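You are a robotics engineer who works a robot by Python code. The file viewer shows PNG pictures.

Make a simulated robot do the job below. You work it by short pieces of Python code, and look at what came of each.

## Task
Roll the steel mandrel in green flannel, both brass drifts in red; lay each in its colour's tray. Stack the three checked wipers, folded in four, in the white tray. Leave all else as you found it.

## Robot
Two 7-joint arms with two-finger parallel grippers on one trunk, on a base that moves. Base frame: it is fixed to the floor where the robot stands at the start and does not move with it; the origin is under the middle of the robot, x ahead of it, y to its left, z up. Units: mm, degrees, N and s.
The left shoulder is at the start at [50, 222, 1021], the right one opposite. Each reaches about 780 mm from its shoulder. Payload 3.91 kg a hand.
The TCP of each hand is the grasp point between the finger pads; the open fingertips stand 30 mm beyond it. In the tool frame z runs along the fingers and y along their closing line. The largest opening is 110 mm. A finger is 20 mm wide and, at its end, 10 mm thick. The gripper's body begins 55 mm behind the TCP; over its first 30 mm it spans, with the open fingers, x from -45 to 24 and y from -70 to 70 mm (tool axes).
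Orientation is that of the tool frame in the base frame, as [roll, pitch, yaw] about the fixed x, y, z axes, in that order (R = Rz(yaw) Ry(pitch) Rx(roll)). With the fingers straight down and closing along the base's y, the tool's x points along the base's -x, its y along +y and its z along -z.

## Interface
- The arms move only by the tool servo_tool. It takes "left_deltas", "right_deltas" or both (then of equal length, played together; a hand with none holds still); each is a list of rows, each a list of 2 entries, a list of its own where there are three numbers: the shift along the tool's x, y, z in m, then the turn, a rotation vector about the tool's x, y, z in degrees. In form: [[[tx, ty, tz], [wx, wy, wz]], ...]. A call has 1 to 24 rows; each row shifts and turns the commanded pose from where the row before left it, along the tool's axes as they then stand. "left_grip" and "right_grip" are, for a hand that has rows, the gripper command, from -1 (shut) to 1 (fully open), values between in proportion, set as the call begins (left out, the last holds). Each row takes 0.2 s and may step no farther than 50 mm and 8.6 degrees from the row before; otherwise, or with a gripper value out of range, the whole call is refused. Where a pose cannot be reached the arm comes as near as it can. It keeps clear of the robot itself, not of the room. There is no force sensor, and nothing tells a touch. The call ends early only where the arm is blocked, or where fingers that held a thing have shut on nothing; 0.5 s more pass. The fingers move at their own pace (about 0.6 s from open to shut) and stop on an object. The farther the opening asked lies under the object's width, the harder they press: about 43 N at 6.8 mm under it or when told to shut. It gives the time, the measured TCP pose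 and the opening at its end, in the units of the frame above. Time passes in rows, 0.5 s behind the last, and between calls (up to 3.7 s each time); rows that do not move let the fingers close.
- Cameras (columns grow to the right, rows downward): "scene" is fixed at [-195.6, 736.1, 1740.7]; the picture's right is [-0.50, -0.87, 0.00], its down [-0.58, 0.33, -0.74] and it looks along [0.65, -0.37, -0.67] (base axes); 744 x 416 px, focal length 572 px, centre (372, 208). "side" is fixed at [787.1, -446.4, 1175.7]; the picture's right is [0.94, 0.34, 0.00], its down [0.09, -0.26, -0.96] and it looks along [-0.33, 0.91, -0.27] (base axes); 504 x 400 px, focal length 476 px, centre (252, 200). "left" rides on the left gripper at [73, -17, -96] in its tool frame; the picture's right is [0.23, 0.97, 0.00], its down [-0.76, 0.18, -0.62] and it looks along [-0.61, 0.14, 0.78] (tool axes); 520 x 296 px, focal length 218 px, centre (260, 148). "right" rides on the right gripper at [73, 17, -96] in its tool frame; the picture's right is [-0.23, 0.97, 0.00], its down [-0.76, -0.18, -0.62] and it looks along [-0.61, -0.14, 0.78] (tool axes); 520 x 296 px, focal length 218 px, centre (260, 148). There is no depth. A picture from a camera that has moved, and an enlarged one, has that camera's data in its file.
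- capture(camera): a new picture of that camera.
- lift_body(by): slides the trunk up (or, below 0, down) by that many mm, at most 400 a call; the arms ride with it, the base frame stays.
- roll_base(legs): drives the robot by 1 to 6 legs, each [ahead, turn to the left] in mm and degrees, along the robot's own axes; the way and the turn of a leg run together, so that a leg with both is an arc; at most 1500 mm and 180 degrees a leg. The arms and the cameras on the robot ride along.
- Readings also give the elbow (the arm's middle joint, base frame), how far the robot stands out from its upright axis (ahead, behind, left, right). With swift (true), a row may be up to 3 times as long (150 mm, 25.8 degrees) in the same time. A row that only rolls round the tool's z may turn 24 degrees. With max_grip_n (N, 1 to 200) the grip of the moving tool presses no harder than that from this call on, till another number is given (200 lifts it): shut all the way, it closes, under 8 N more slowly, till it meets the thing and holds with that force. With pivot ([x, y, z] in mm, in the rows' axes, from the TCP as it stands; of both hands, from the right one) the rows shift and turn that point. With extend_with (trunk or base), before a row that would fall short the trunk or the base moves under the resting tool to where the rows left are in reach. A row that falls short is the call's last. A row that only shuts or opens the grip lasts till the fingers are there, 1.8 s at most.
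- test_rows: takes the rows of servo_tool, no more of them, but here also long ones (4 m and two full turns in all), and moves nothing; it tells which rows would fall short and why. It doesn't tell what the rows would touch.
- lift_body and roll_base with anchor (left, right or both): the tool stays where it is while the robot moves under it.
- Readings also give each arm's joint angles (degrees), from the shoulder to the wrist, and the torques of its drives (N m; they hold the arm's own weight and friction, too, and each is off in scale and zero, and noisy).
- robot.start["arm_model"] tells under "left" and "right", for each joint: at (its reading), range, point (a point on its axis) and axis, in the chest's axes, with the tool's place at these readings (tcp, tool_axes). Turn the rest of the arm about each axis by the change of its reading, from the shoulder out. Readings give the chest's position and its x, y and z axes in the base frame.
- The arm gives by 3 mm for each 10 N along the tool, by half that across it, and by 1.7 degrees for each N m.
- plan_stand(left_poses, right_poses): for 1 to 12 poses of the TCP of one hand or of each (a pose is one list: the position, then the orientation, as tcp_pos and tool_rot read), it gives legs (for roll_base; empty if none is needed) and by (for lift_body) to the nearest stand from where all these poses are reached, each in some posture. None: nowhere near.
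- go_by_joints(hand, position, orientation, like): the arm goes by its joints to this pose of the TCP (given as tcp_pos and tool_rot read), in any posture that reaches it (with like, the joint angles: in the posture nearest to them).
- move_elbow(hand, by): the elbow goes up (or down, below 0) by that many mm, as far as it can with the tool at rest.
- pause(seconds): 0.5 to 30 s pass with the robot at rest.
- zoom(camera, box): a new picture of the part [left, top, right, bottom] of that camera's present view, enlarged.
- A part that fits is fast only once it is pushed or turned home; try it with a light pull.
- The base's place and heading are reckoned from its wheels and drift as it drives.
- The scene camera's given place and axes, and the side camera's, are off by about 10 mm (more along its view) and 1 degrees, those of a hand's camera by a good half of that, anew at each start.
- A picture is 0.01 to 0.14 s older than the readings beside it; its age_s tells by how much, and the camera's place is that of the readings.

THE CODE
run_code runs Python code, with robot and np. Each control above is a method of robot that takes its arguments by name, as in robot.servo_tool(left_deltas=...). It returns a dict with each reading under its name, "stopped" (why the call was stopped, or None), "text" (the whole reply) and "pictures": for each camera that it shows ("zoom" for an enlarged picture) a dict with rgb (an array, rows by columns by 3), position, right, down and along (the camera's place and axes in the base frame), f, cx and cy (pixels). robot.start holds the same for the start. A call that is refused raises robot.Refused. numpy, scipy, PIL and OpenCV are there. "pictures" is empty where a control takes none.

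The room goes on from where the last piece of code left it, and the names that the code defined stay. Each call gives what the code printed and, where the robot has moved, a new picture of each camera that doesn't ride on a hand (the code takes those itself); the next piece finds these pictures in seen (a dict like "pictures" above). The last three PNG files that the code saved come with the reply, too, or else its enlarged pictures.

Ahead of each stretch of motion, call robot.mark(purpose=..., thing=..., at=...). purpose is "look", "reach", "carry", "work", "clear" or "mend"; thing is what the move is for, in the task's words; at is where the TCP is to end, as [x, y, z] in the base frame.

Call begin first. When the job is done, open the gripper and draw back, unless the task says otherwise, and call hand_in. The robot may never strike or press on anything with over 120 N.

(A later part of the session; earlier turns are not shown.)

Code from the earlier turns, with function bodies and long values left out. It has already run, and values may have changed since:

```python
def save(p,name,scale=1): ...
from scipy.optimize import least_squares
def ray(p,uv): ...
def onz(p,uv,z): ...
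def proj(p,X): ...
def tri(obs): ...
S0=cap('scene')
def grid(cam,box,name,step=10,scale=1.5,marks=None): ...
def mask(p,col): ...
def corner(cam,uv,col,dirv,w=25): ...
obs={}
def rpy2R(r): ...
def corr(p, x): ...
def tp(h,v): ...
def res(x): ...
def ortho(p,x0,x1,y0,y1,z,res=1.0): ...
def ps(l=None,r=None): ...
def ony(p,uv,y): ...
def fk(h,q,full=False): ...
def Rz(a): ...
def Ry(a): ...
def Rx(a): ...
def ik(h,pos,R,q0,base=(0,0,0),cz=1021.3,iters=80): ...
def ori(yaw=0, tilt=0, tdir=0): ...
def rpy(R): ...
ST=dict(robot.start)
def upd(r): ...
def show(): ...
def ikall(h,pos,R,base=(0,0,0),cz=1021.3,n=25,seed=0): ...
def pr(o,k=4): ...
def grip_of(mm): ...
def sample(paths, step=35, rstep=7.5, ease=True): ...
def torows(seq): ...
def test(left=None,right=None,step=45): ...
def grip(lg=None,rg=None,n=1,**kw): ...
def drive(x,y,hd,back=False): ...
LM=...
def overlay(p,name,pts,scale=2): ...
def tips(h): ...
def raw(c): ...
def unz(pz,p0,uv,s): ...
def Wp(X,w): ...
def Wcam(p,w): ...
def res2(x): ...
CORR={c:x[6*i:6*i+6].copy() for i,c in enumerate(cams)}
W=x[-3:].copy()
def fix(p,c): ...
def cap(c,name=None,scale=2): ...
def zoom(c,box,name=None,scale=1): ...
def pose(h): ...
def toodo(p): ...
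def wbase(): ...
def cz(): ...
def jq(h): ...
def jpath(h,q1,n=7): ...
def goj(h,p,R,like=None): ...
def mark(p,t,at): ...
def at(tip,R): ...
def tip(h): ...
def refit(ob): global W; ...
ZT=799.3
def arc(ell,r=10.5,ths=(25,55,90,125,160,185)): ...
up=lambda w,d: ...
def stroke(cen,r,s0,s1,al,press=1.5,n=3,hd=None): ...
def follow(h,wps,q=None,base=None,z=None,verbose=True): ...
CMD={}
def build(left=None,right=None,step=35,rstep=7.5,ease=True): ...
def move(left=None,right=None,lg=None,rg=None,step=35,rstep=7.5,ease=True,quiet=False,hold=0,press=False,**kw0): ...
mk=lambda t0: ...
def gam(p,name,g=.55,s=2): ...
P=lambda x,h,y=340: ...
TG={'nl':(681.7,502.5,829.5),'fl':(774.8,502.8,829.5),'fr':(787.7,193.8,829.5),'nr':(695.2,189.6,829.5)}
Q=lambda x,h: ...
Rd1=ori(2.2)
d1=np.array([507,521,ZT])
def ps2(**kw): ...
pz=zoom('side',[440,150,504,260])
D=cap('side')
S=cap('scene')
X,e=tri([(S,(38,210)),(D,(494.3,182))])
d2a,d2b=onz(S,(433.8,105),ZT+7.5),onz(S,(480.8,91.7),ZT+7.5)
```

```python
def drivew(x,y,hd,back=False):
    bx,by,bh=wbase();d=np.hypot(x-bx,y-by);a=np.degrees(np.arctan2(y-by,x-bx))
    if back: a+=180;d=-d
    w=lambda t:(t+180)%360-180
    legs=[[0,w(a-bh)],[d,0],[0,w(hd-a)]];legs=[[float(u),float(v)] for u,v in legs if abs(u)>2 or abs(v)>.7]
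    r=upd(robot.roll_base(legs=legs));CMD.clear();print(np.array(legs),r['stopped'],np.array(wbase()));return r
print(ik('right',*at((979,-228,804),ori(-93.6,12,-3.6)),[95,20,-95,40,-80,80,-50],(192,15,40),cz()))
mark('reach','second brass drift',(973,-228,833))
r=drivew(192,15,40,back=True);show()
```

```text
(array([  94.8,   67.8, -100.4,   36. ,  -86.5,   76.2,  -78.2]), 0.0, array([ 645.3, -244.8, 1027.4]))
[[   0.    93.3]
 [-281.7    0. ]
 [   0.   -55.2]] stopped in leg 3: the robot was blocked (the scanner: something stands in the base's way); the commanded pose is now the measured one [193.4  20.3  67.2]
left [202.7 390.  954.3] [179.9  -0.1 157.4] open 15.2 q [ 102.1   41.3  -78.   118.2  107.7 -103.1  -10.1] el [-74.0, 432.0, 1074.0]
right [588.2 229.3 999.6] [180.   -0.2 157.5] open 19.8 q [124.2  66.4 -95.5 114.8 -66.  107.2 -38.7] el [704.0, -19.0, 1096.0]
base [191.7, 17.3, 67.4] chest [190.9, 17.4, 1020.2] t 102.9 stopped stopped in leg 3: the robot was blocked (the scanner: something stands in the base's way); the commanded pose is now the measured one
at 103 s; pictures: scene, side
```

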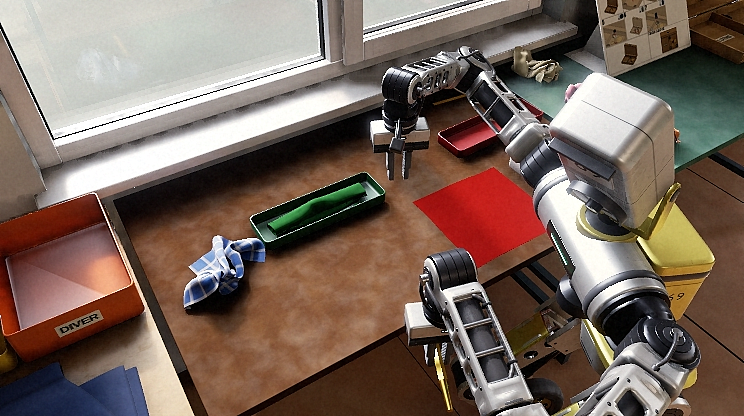

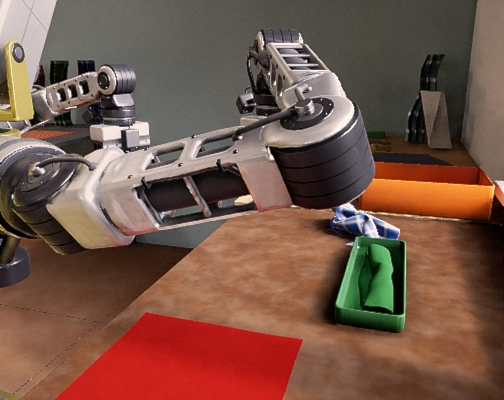

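```python
Rr=cap('right');overlay(Rr,'a.png',{**LM,**TG})
overlay(zoom('scene',[350,110,460,190]),'b.png',tips('right'),2)
Rd2=ori(-93.6,12,-3.6);d2=np.array([979,-229,ZT])
w=[(np.array([760,60,990]),ori(-50)),(np.array([900,-150,945]),ori(-85,10,-3.6)),at(d2+[-15,0,70],Rd2),at(d2+[0,0,5],Rd2)]
follow('right',w);test(right=w)
```

```text
[760  60 990] [ 65. 107. -40. 106. -75. 112. -58.] 0.2 [ 661. -186. 1065.]
   [ 900 -150  945] [ 84. 121. -67.  78. -95.  99. -71.] 0.0 [ 610. -246. 1043.]
   [ 958. -229.  899.] [ 87. 114. -74.  51. -99.  89. -83.] 0.0 [ 635. -224. 1031.]
   [ 973. -229.  834.] [ 96. 111. -90.  46. -96.  80. -85.] 0.0 [ 645. -212. 1011.]
right hand would fall short: row 4, 5, 6, 7, 8, 9, 10, 11, 12, 13 (row 4: joint 1, 6 at its end (1 is at the shoulder); short by 42.0 mm and 5.0 degrees; another posture of the arm reaches the last pose; with extend_with the robot looks for a place from which the rows are in reach)
at 103 s; pictures: scene, side, a.png, b.png
```

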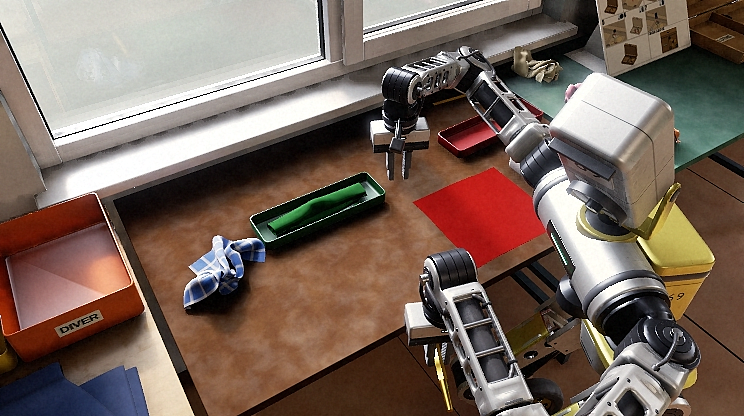

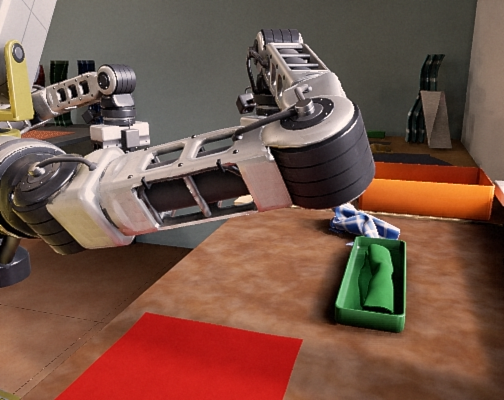

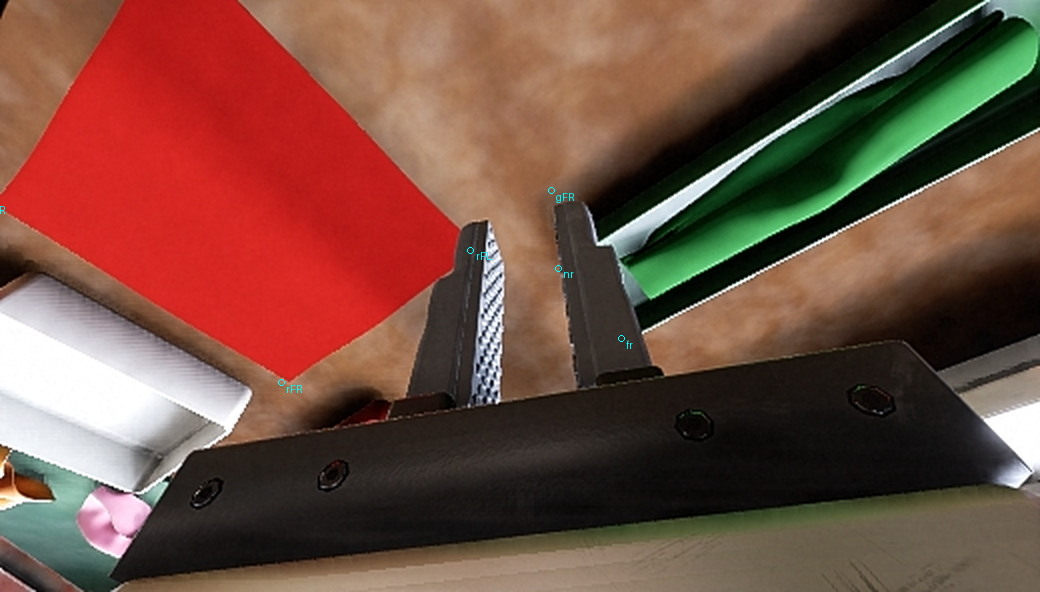

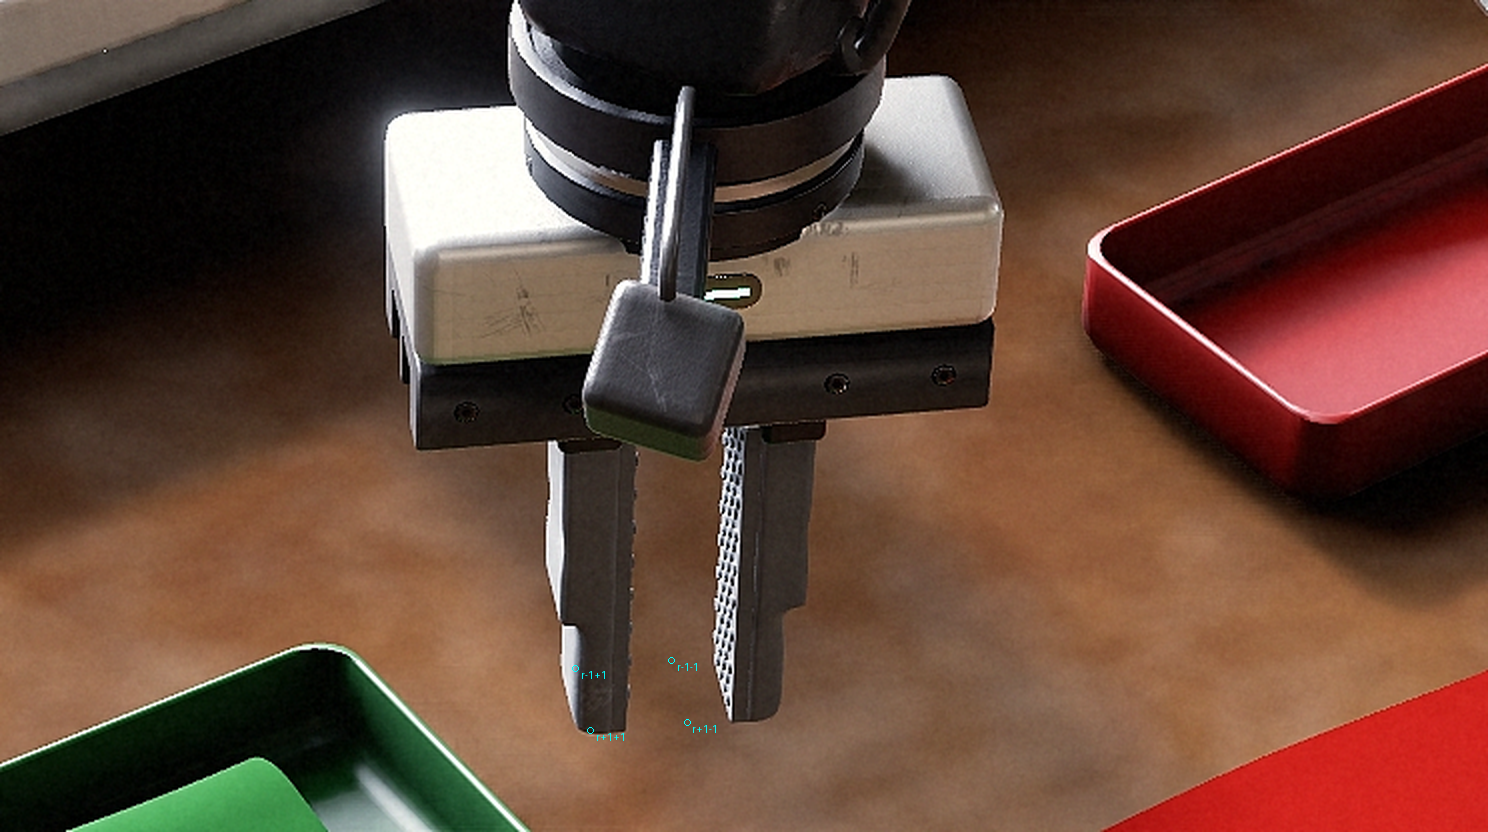

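```python
def refit(ob,fx=()):
    # ob: (hand picture, pixel, world point); fx: (fixed picture, pixel, reckoned robot point)
    global W
    c0=np.array([*wbase()[:2],0])
    def tow(v):
        t=c0-Rz(v[2])@c0;return np.array([t[0]+v[0],t[1]+v[1],v[2]])
    f=lambda v: np.concatenate([proj(Wcam(p,tow(v)),X)-uv for p,uv,X in ob]+[(proj(p,Wp(X,tow(v)))-uv)*CAMF(p) for p,uv,X in fx]+[[v[2]/1.5]])
    s=least_squares(f,np.zeros(3),loss='soft_l1');w=tow(s.x)
    t=Wp([W[0],W[1],0],w);W=np.array([t[0],t[1],W[2]+w[2]]);print('shift',s.x.round(2).tolist(),'res',f(s.x))
CAMF=lambda p:570/p['f']*1.5
pz=zoom('scene',[350,110,460,190]);T=tips('right')
LM['rFR']=onz(corr(S0,CORR['scene']),obs['rFR']['scene'],800)
refit([(Rr,corner('right',(143.5,191),'r',(0,1),w=12),LM['rFR'])],[(pz,(733/2,722/2),T['r+1-1']),(pz,(626/2,731/2),T['r+1+1'])])
tgt=at(d2+[-35,0,110],Rd2)
q,e,el=ik('right',*tgt,[95,108,-80,55,-95,90,-80],wbase(),cz());print(q,e,el);jpath('right',q)
```

```text
shift [-4.08, -6.98, -0.03] res [-0.   0.1 -0.7  0.1  0.7 -0.1 -0. ]
[  88.1  115.6  -65.3   56.7 -104.4   97.7  -80.5] 0.0 [ 624.9 -236.9 1032.3]
  tip [586.8 224.7 969.6] dir [-0.  0. -1.] elbow [ 702.1  -23.6 1095.8]
  tip [661.5 233.  968.7] dir [-0.1  0.1 -1. ] elbow [ 706.8  -55.9 1066.4]
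  tip [749.3 207.9 957.5] dir [-0.1  0.2 -1. ] elbow [ 703.7  -92.  1043.1]
  tip [835.6 144.8 938.6] dir [ 0.   0.3 -1. ] elbow [ 693.2 -130.2 1027.4]
  tip [904.9  44.7 918.6] dir [ 0.1  0.2 -1. ] elbow [ 676.  -168.4 1020.1]
  tip [944.  -84.5 906.1] dir [ 0.2  0.1 -1. ] elbow [ 652.9 -204.7 1021.8]
  tip [ 944.  -229.   909.3] dir [ 0.2 -0.  -1. ] elbow [ 624.9 -236.9 1032.3]
at 103 s; pictures: 298_zoom.png, 299_zoom.png
```

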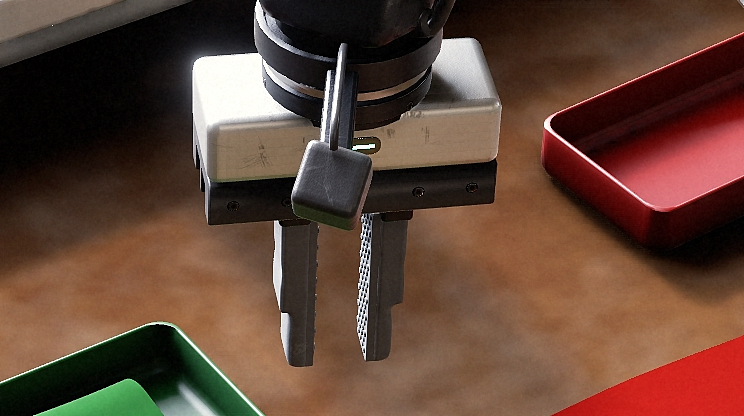

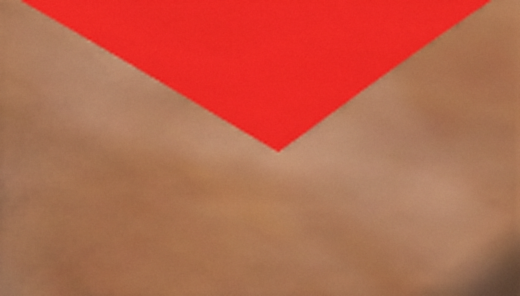

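```python
goj('right',*tgt,q)
Rr=cap('right','a.png');gam(Rr,'a.png',.5,2)
Rr['rgb']=(255*(Rr['rgb']/255.)**.5);ortho(Rr,860,1100,-400,-120,ZT+7.5,.3).save('b.png')
```

```text
right [ 937.7 -228.5  939. ] [  84.   116.5  -65.4   56.8 -100.6   95.6  -80.2] None
at 105 s; pictures: scene, side, a.png, b.png
```

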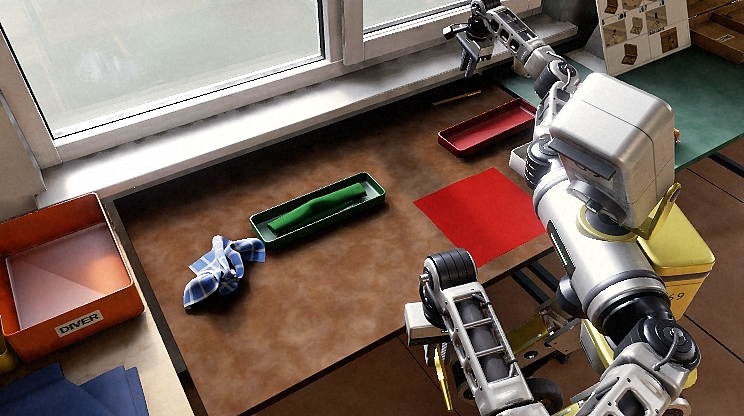

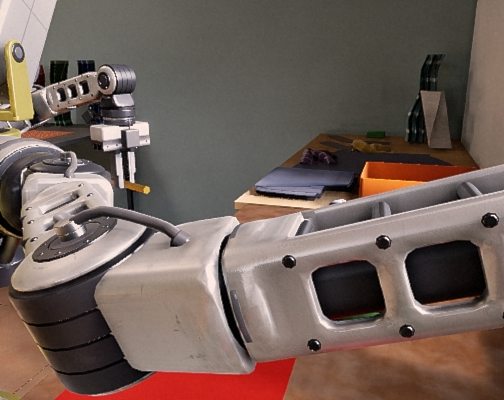

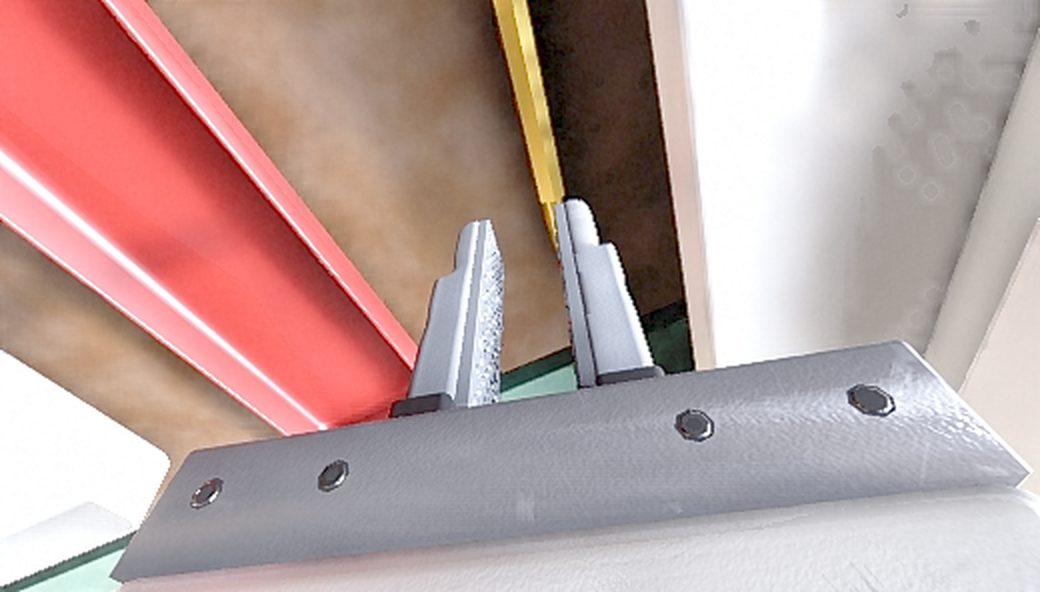

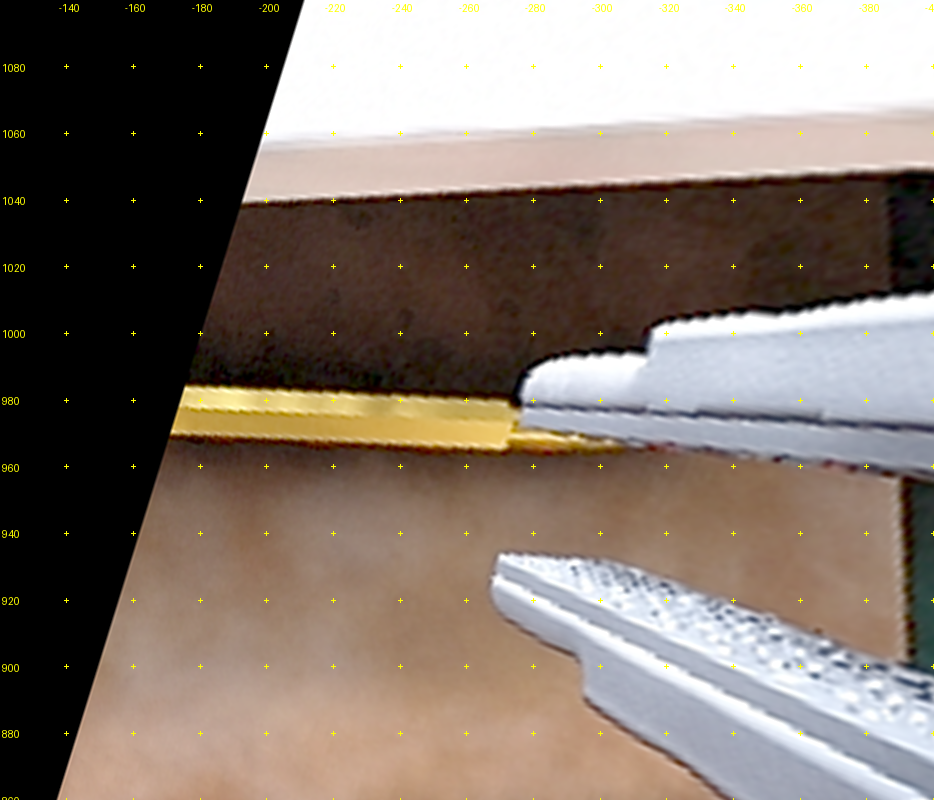

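```python
Rd2=ori(-92.9,9,-2.9);d2=np.array([975.2,-226,ZT])
move(right=[at(d2+[-8,0,45],Rd2),at(d2+[-2,0,14],Rd2),at(d2+[0,0,3.4],Rd2)],rg=34,step=20,press=True)
gam(cap('right'),'a.png',.5,2)
```

```text
right tip [ 975.1 -226.5  804.1] err [-0.1 -0.5  1.4] rot err 0.3 open 33.9 q [ 90. 108. -90.  40. -91.  81. -87.] el [655.0, -199.0, 1020.0]
at 107 s; pictures: scene, side, a.png
```

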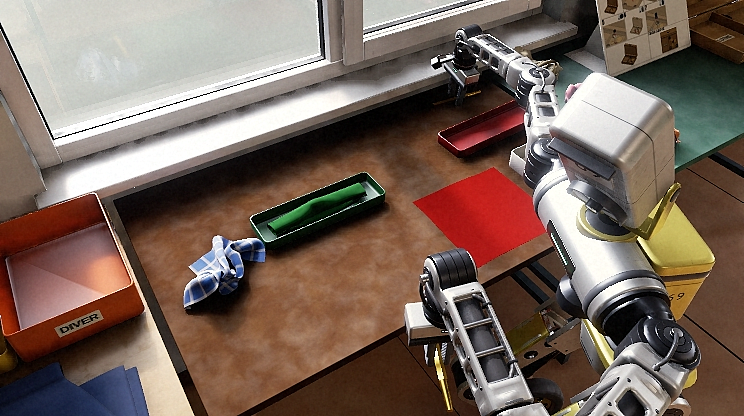

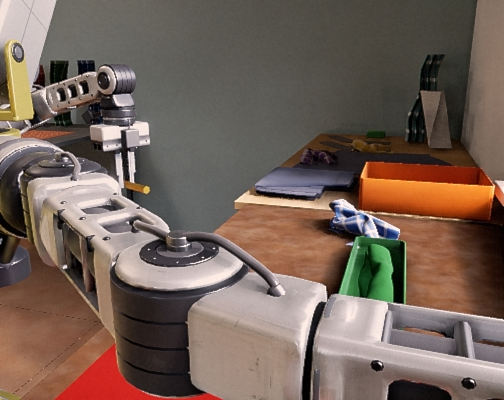

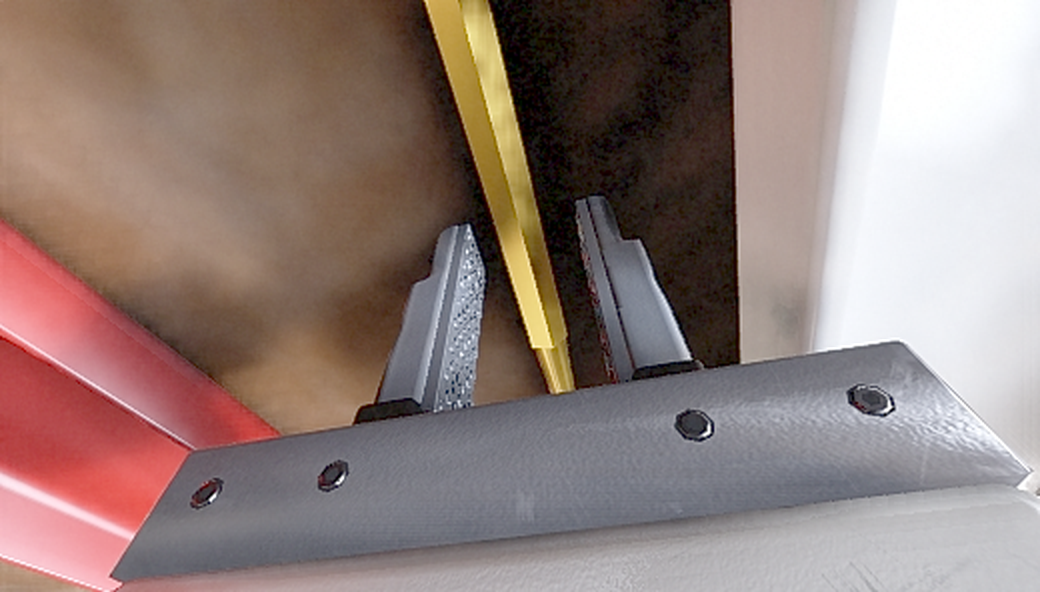

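```python
grip(rg=0)
mark('carry','second brass drift',(570,-5,834))
move(right=[at(d2+[-6,0,30],Rd2),at(d2+[-45,10,115],Rd2)],step=28)
b=wbase();rel=lambda x,y,z,b=None:np.array([*(Rz((b or wbase())[2])@[x,y,0])[:2]+(b or wbase())[:2],z])
tgt=(rel(430,-250,950),ori(b[2]-90))
q,e,el=ik('right',*tgt,[105,55,-95,105,-75,95,-40],wbase(),cz());print(tgt[0],q,e,el);jpath('right',q)
gam(cap('right'),'a.png',.7,2)
```

```text
open 15.2 15.2 None
right tip [ 930.5 -216.   914.5] err [ 0.4 -0.   0.2] rot err 0.3 open 15.2 q [  83.  116.  -63.   59. -100.  100.  -78.] el [625.0, -233.0, 1042.0]
[586.6 312.7 950. ] [111.   53.8 -94.2 101.9 -75.2  99.8 -41.1] 0.0 [ 693.9   50.2 1085.6]
  tip [ 930.6 -215.8  914.6] dir [ 0.2 -0.  -1. ] elbow [ 623.1 -237.8 1041.9]
  tip [936.9 -75.1 895. ] dir [ 0.1  0.1 -1. ] elbow [ 657.9 -197.6 1028.5]
  tip [906.7  57.4 891.2] dir [ 0.   0.1 -1. ] elbow [ 684.9 -150.8 1023.6]
  tip [845.7 168.9 898. ] dir [-0.   0.2 -1. ] elbow [ 702.7  -99.9 1027.6]
  tip [763.7 250.4 909. ] dir [-0.1  0.1 -1. ] elbow [ 710.4  -47.8 1040.1]
  tip [673.1 298.  917.8] dir [-0.1  0.1 -1. ] elbow [ 707.5    3.1 1060. ]
  tip [586.6 312.7 920. ] dir [ 0.  0. -1.] elbow [ 693.9   50.2 1085.6]
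at 109 s; pictures: scene, side, a.png
```

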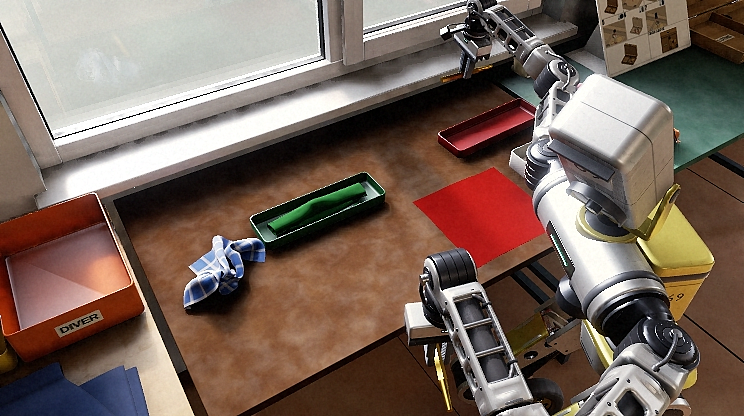

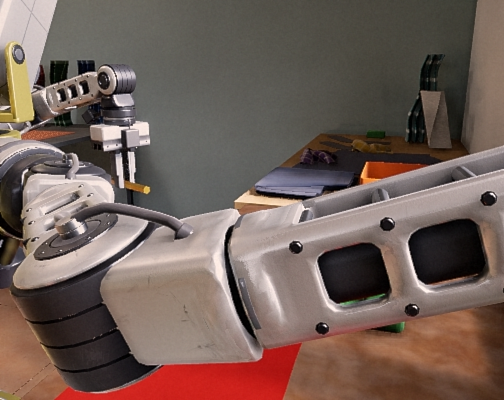

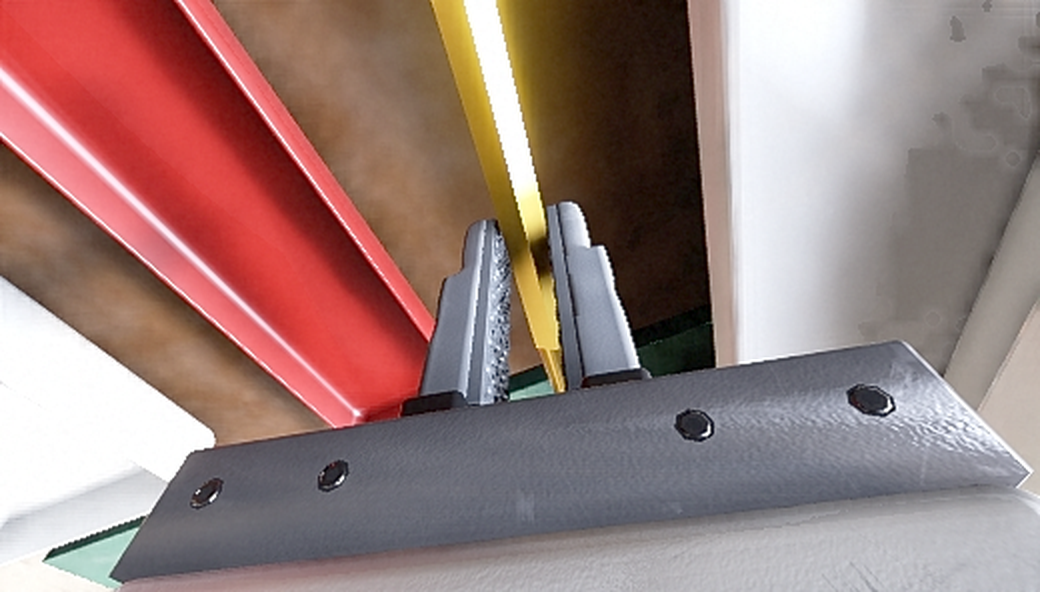

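```python
tgt=(rel(420,-300,945),ori(b[2]-90))
q,e,el=ik('right',*tgt,[108,62,-94,102,-75,98,-45],wbase(),cz());print(tgt[0],q,e,el)
goj('right',*tgt,q)
r=upd(robot.roll_base(legs=[[65,0],[-142,2.1-wbase()[2]]]));CMD.clear();show();print(wbase())
L=cap('left');Rr=cap('right');overlay(L,'a.png',{**LM,**TG});overlay(Rr,'b.png',{**LM,**TG})
overlay(zoom('side',[0,150,250,400]),'c.png',{**tips('left'),**tips('right')},2)
```

```text
[628.8 284.1 945. ] [111.   61.7 -94.4 103.1 -77.  101.4 -47.7] 0.0 [ 704.1   12.2 1073.6]
right [838.5 153.7 927.6] [ 96.7  84.7 -79.1  84.8 -93.4 104.2 -59.4] stopped (left hand): the arm was blocked; the commanded pose is now the measured one
left [203.1 389.8 954.9] [179.9  -0.1 157.3] open 15.2 q [ 102.4   41.3  -78.2  118.2  107.9 -102.9  -10.1] el [-74.0, 432.0, 1075.0]
right [841.8 158.4 927.7] [175.8   0.7 125.9] open 15.2 q [ 96.8  84.7 -79.   84.8 -93.9 104.5 -59.4] el [705.0, -93.0, 1030.0]
base [191.7, 17.3, 67.4] chest [191.0, 17.4, 1020.3] t 113.0 stopped stopped in leg 1: the robot was blocked (the scanner: something stands in the base's way); the commanded pose is now the measured one
(np.float64(189.44208366511617), np.float64(13.341854265102056), np.float64(67.18845624394932))
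at 113 s; pictures: scene, side, a.png, b.png, c.png
```

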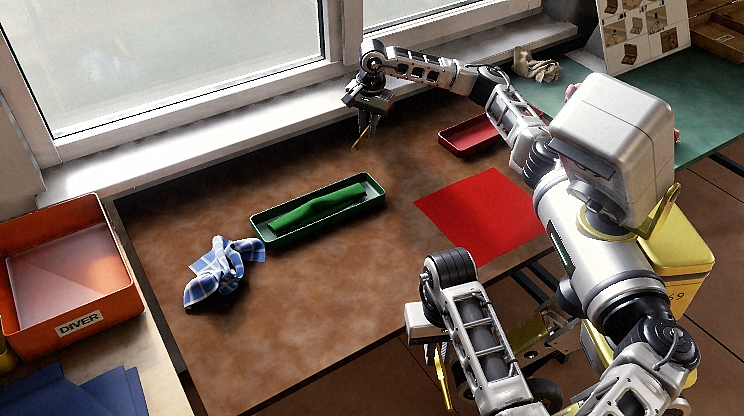

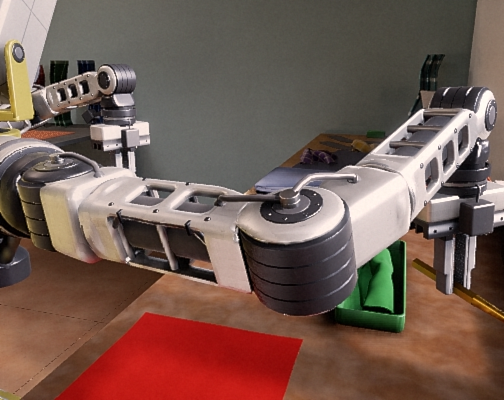

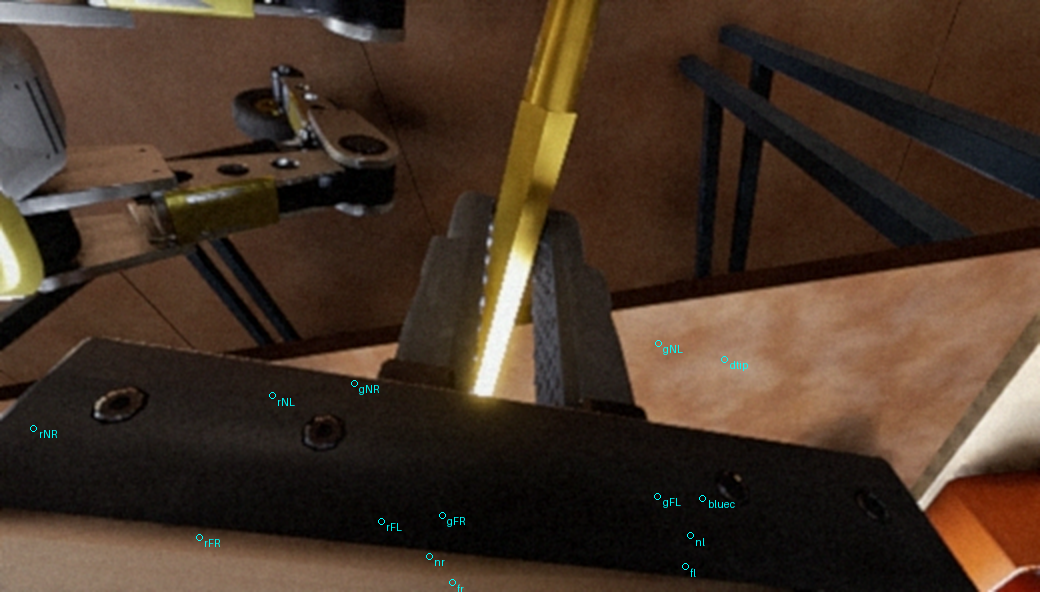

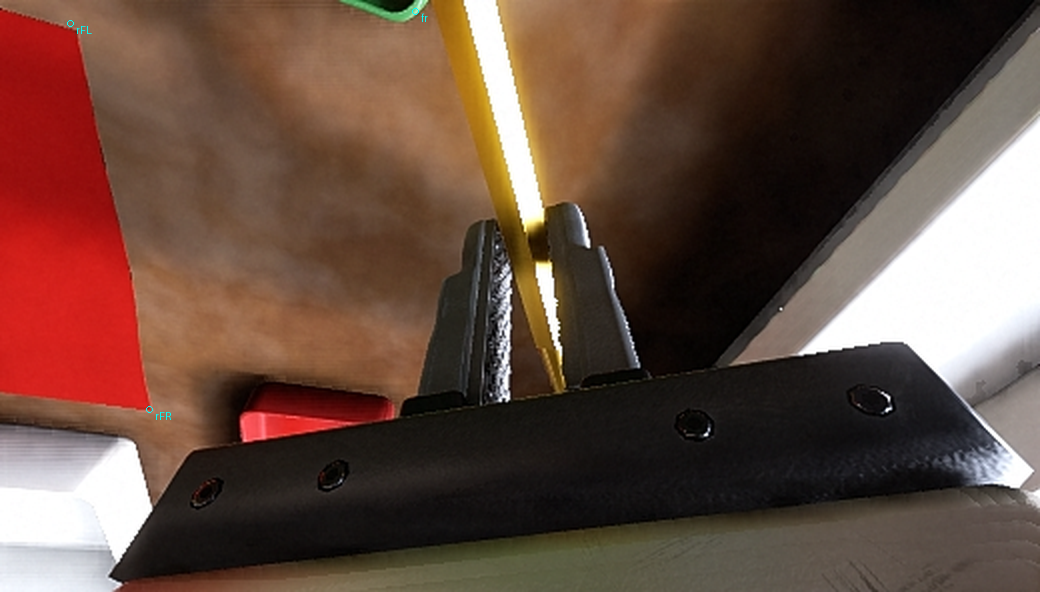

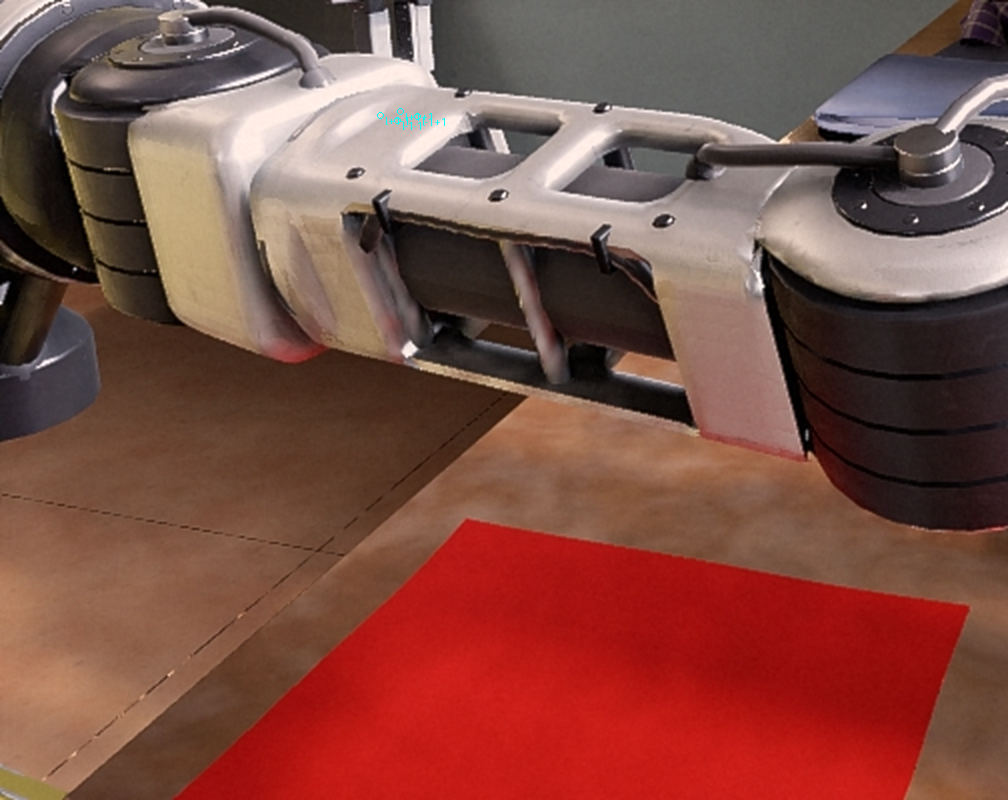

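```python
print(ST['left_joint torques'],ST['right_joint torques'])
mark('carry','second brass drift',(570,-5,834))
w=[(np.array([745,235,935]),ori(-38)),tgt]
test(right=w)
```

```text
[10.9, -0.08, 5.67, -2.01, -0.07, -0.06, -0.03] [8.28, -1.66, 4.71, 0.01, 0.03, -0.18, 0.02]
every row is in reach
at 113 s; pictures: scene, side
```

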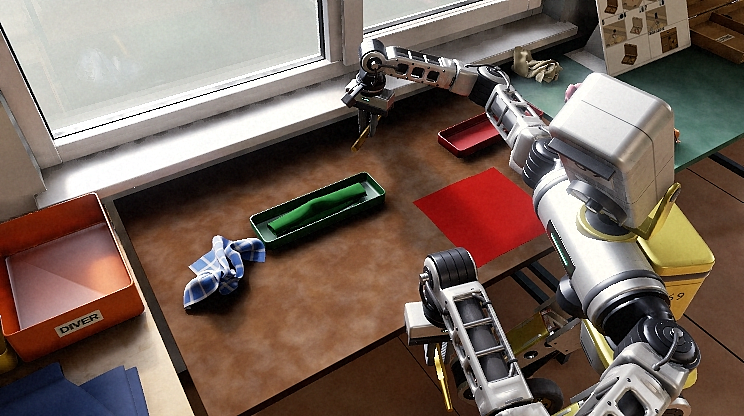

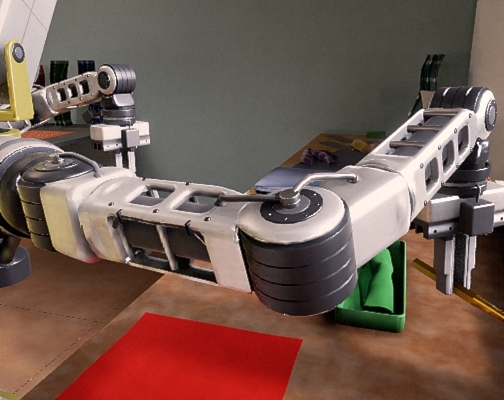

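```python
r=move(right=w,step=40)
if not r['stopped']:
    r=upd(robot.roll_base(legs=[[-95,2.1-wbase()[2]]]));CMD.clear();show();print(wbase())
L=cap('left');Rr=cap('right');overlay(L,'a.png',{**LM,**TG});overlay(Rr,'b.png',{**LM,**TG})
```

```text
right tip [628.6 284.2 915.3] err [-0.1  0.1  0.3] rot err 0.2 open 15.2 q [ 97.  61. -77. 103. -82. 108. -46.] el [708.0, 26.0, 1045.0]
left [461.9 111.2 954.5] [179.9  -0.1  92.1] open 15.2 q [ 102.3   41.3  -78.2  118.2  107.8 -102.9  -10. ] el [384.0, 380.0, 1075.0]
right [ 548.4 -318.2  945. ] [-180.    -0.2   92. ] open 15.2 q [ 97.3  61.5 -77.3 103.4 -81.8 107.5 -46.4] el [342.0, -500.0, 1045.0]
base [120.7, -35.4, 2.2] chest [118.6, -33.4, 1020.5] t 118.4 stopped None
(np.float64(116.943785459599), np.float64(-37.31776236692451), np.float64(1.9004415358923574))
at 118 s; pictures: scene, side, a.png, b.png
```

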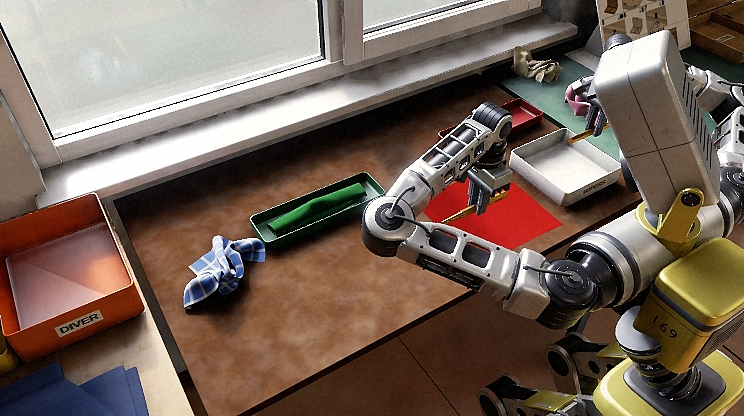

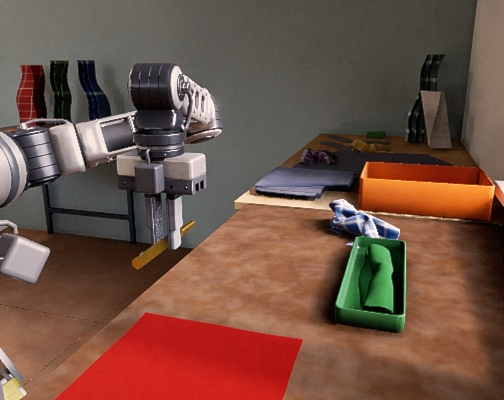

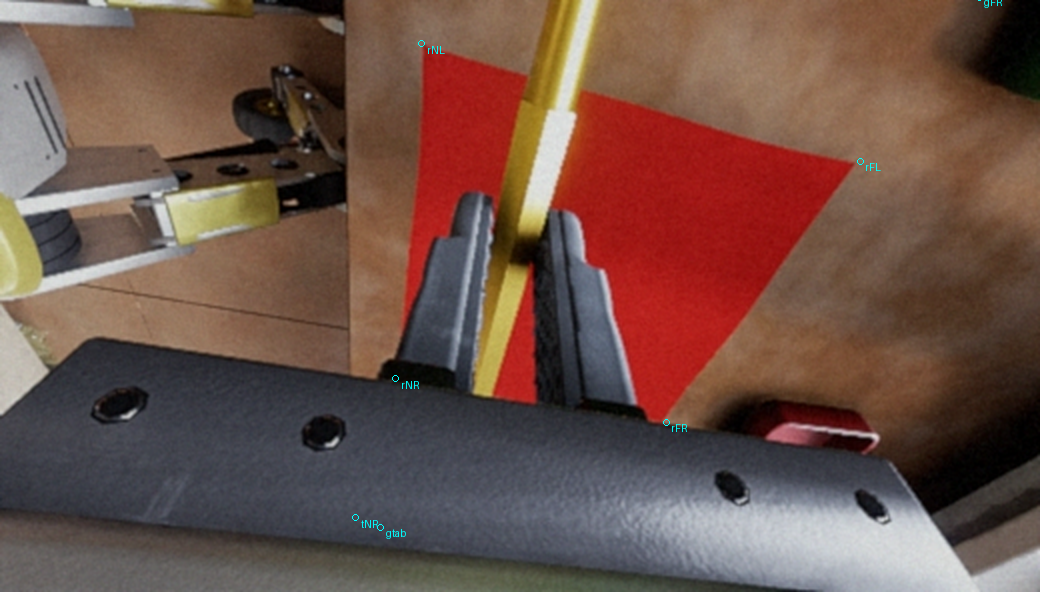

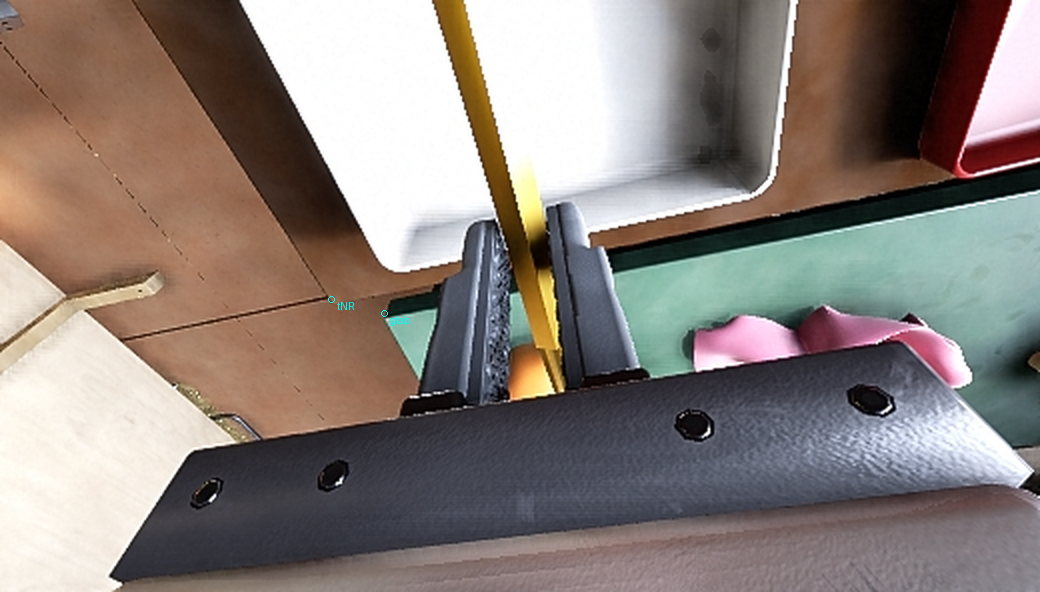

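```python
refit([(L,corner('left',(212,23),'r',(-1,-1),w=15),LM['rNL']),(L,corner('left',(427,81),'r',(1,-.3),w=15),LM['rFL']),(Rr,(165,148.5),LM['tNR']),(Rr,(192,157),LM['gtab'])])
HD=1.9;ux=Rz(HD)[:,0];uy=Rz(HD)[:,1];Rg=ori(-90+HD)
rF=(LM['rFL']+LM['rFR'])/2;rF[2]=ZT;print(rF)
c1=rF-70*ux-7*uy;c2=rF-99*ux+5*uy
mark('carry','brass drift',c1+[0,0,34])
move(left=[at(c1+[-20,25,70],Rg),at(c1+[0,0,22],Rg),at(c1+[0,0,3.7],Rg)],right=[((552,-280,942),Rg),((556,-240,938),Rg),((558,-220,935),Rg)],step=28)
grip(lg=26)
mark('clear','brass drift',rF+104*uy+[0,60,110])
move(left=[at(c1+[0,0,30],Rg),at(c1+[15,60,75],Rg),at(c1+[40,190,85],Rg)],right=[((558,-210,932),Rg),((560,-150,925),Rg),at(c2+[0,-10,62],Rg)],step=35)
Rr=cap('right');ortho(Rr,480,700,-150,100,ZT+8,.3).save('a.png');zoom('side',[40,290,320,400],'b.png',2)
```

```text
shift [0.23, -0.44, 0.16] res [-0.4  0.   1.5 -0.   0.1  1.8 -0.3  0.2  0.1]
[662.3   3.8 799.3]
left tip [592.9  -4.9 803.2] err [0.3 0.5 0.2] rot err 0.2 open 15.2 q [ 90.  14. -90.  80.  90. -90. -23.] el [453.0, 250.0, 1021.0]
right tip [ 557.9 -219.9  905. ] err [-0.2  0.   0. ] rot err 0.3 open 15.2 q [ 96.  46. -78. 102. -82. 104. -32.] el [402.0, -447.0, 1050.0]
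open 26.2 15.2 None
left tip [633.7 185.5 883.7] err [ 1.2  1.1 -0.6] rot err 0.3 open 26.2 q [  97.   36.  -84.   77.   93. -100.  -48.] el [406.0, 357.0, 1051.0]
right tip [563.2  -4.3 860.3] err [ 0.2  0.3 -1. ] rot err 0.4 open 15.2 q [ 94.   9. -83.  82. -88.  98. -17.] el [473.0, -270.0, 1040.0]
at 125 s; pictures: scene, side, a.png, b.png
```

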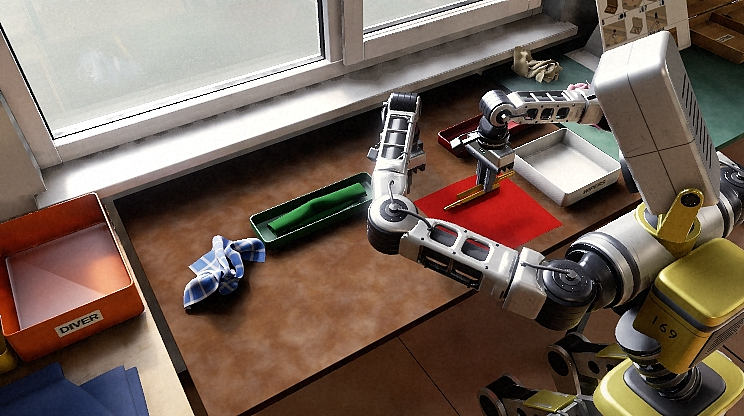

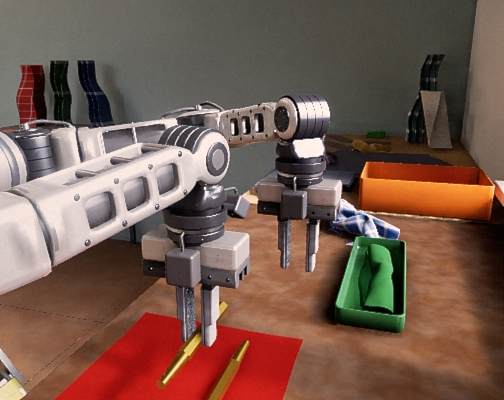

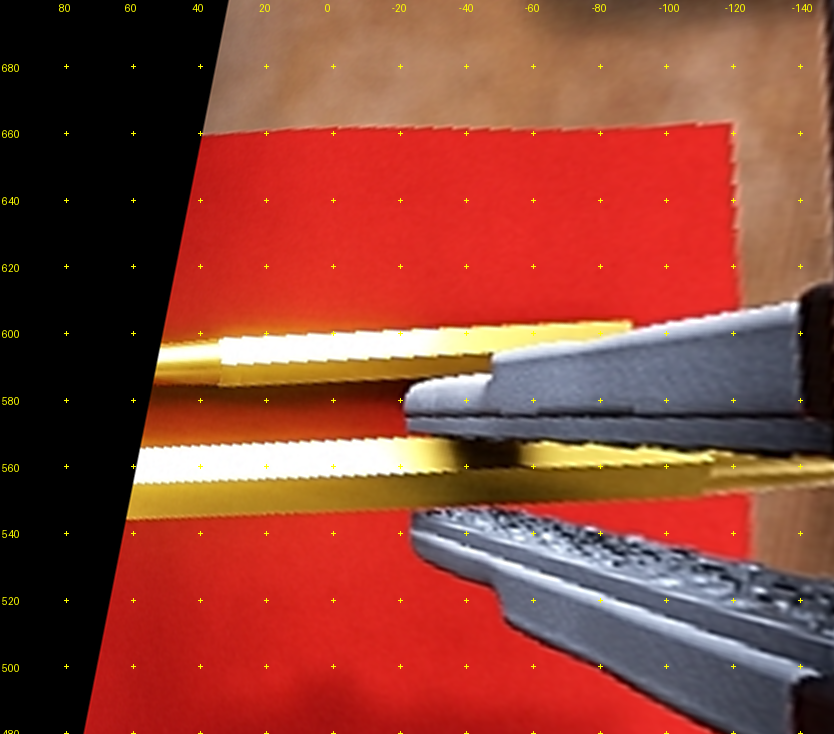

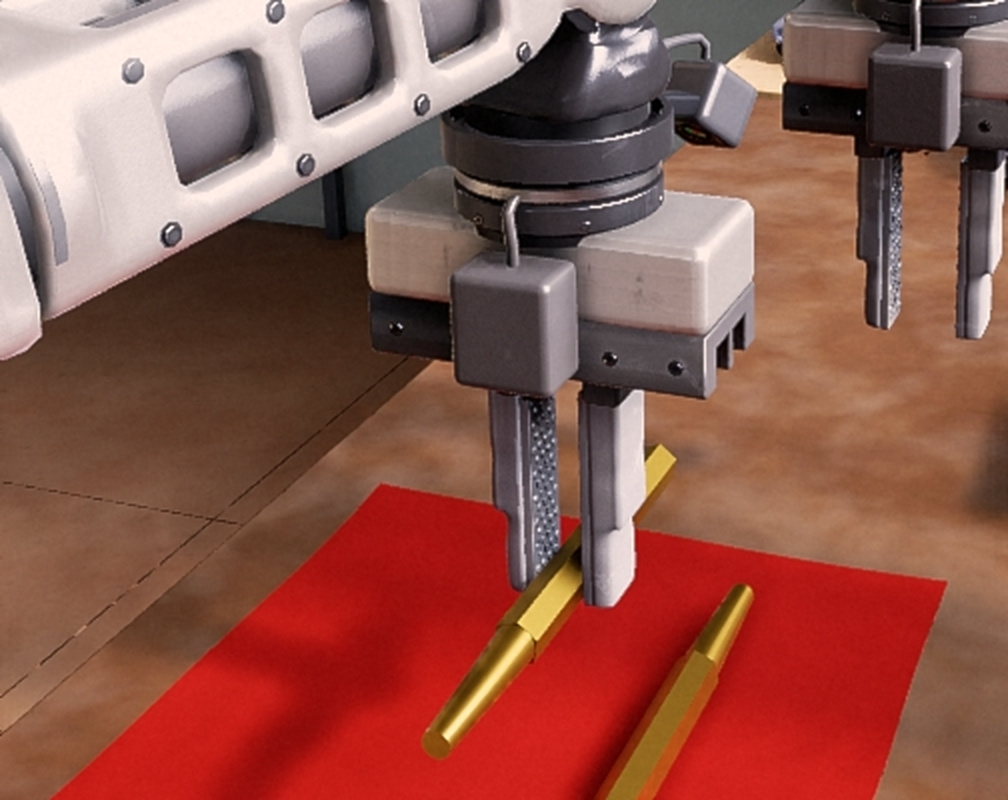

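```python
c2=np.array([563.5,6.5,ZT]);cm=np.array([578.3,3,ZT])
mark('carry','second brass drift',c2+[0,0,35])
move(right=[at(c2+[0,0,25],Rg),at(c2+[0,0,4.8],Rg)],step=18)
grip(rg=21)
mark('work','both brass drifts',cm+[0,0,34])
move(right=[at(c2+[0,0,23],Rg)],step=20,quiet=True)
move(right=[at(cm+[-3,0,24],Rg),at(cm+[0,0,15],Rg),at(cm+[0,0,4],Rg)],rg=60,step=9)
zoom('side',[40,290,320,400],'b.png',2);cap('right','a.png')
```

```text
right tip [564.2   6.4 804.3] err [ 0.6 -0.2  0.2] rot err 0.2 open 15.2 q [ 88.   8. -87.  81. -92.  92. -16.] el [474.0, -264.0, 1012.0]
open 26.2 21.1 None
right tip [581.3   3.6 814.2] err [ 2.   0.3 10.9] rot err 1.9 open 60.5 q [ 89.   8. -86.  79. -93.  92. -19.] el [474.0, -263.0, 1018.0]
at 130 s; pictures: scene, side, b.png, a.png
```

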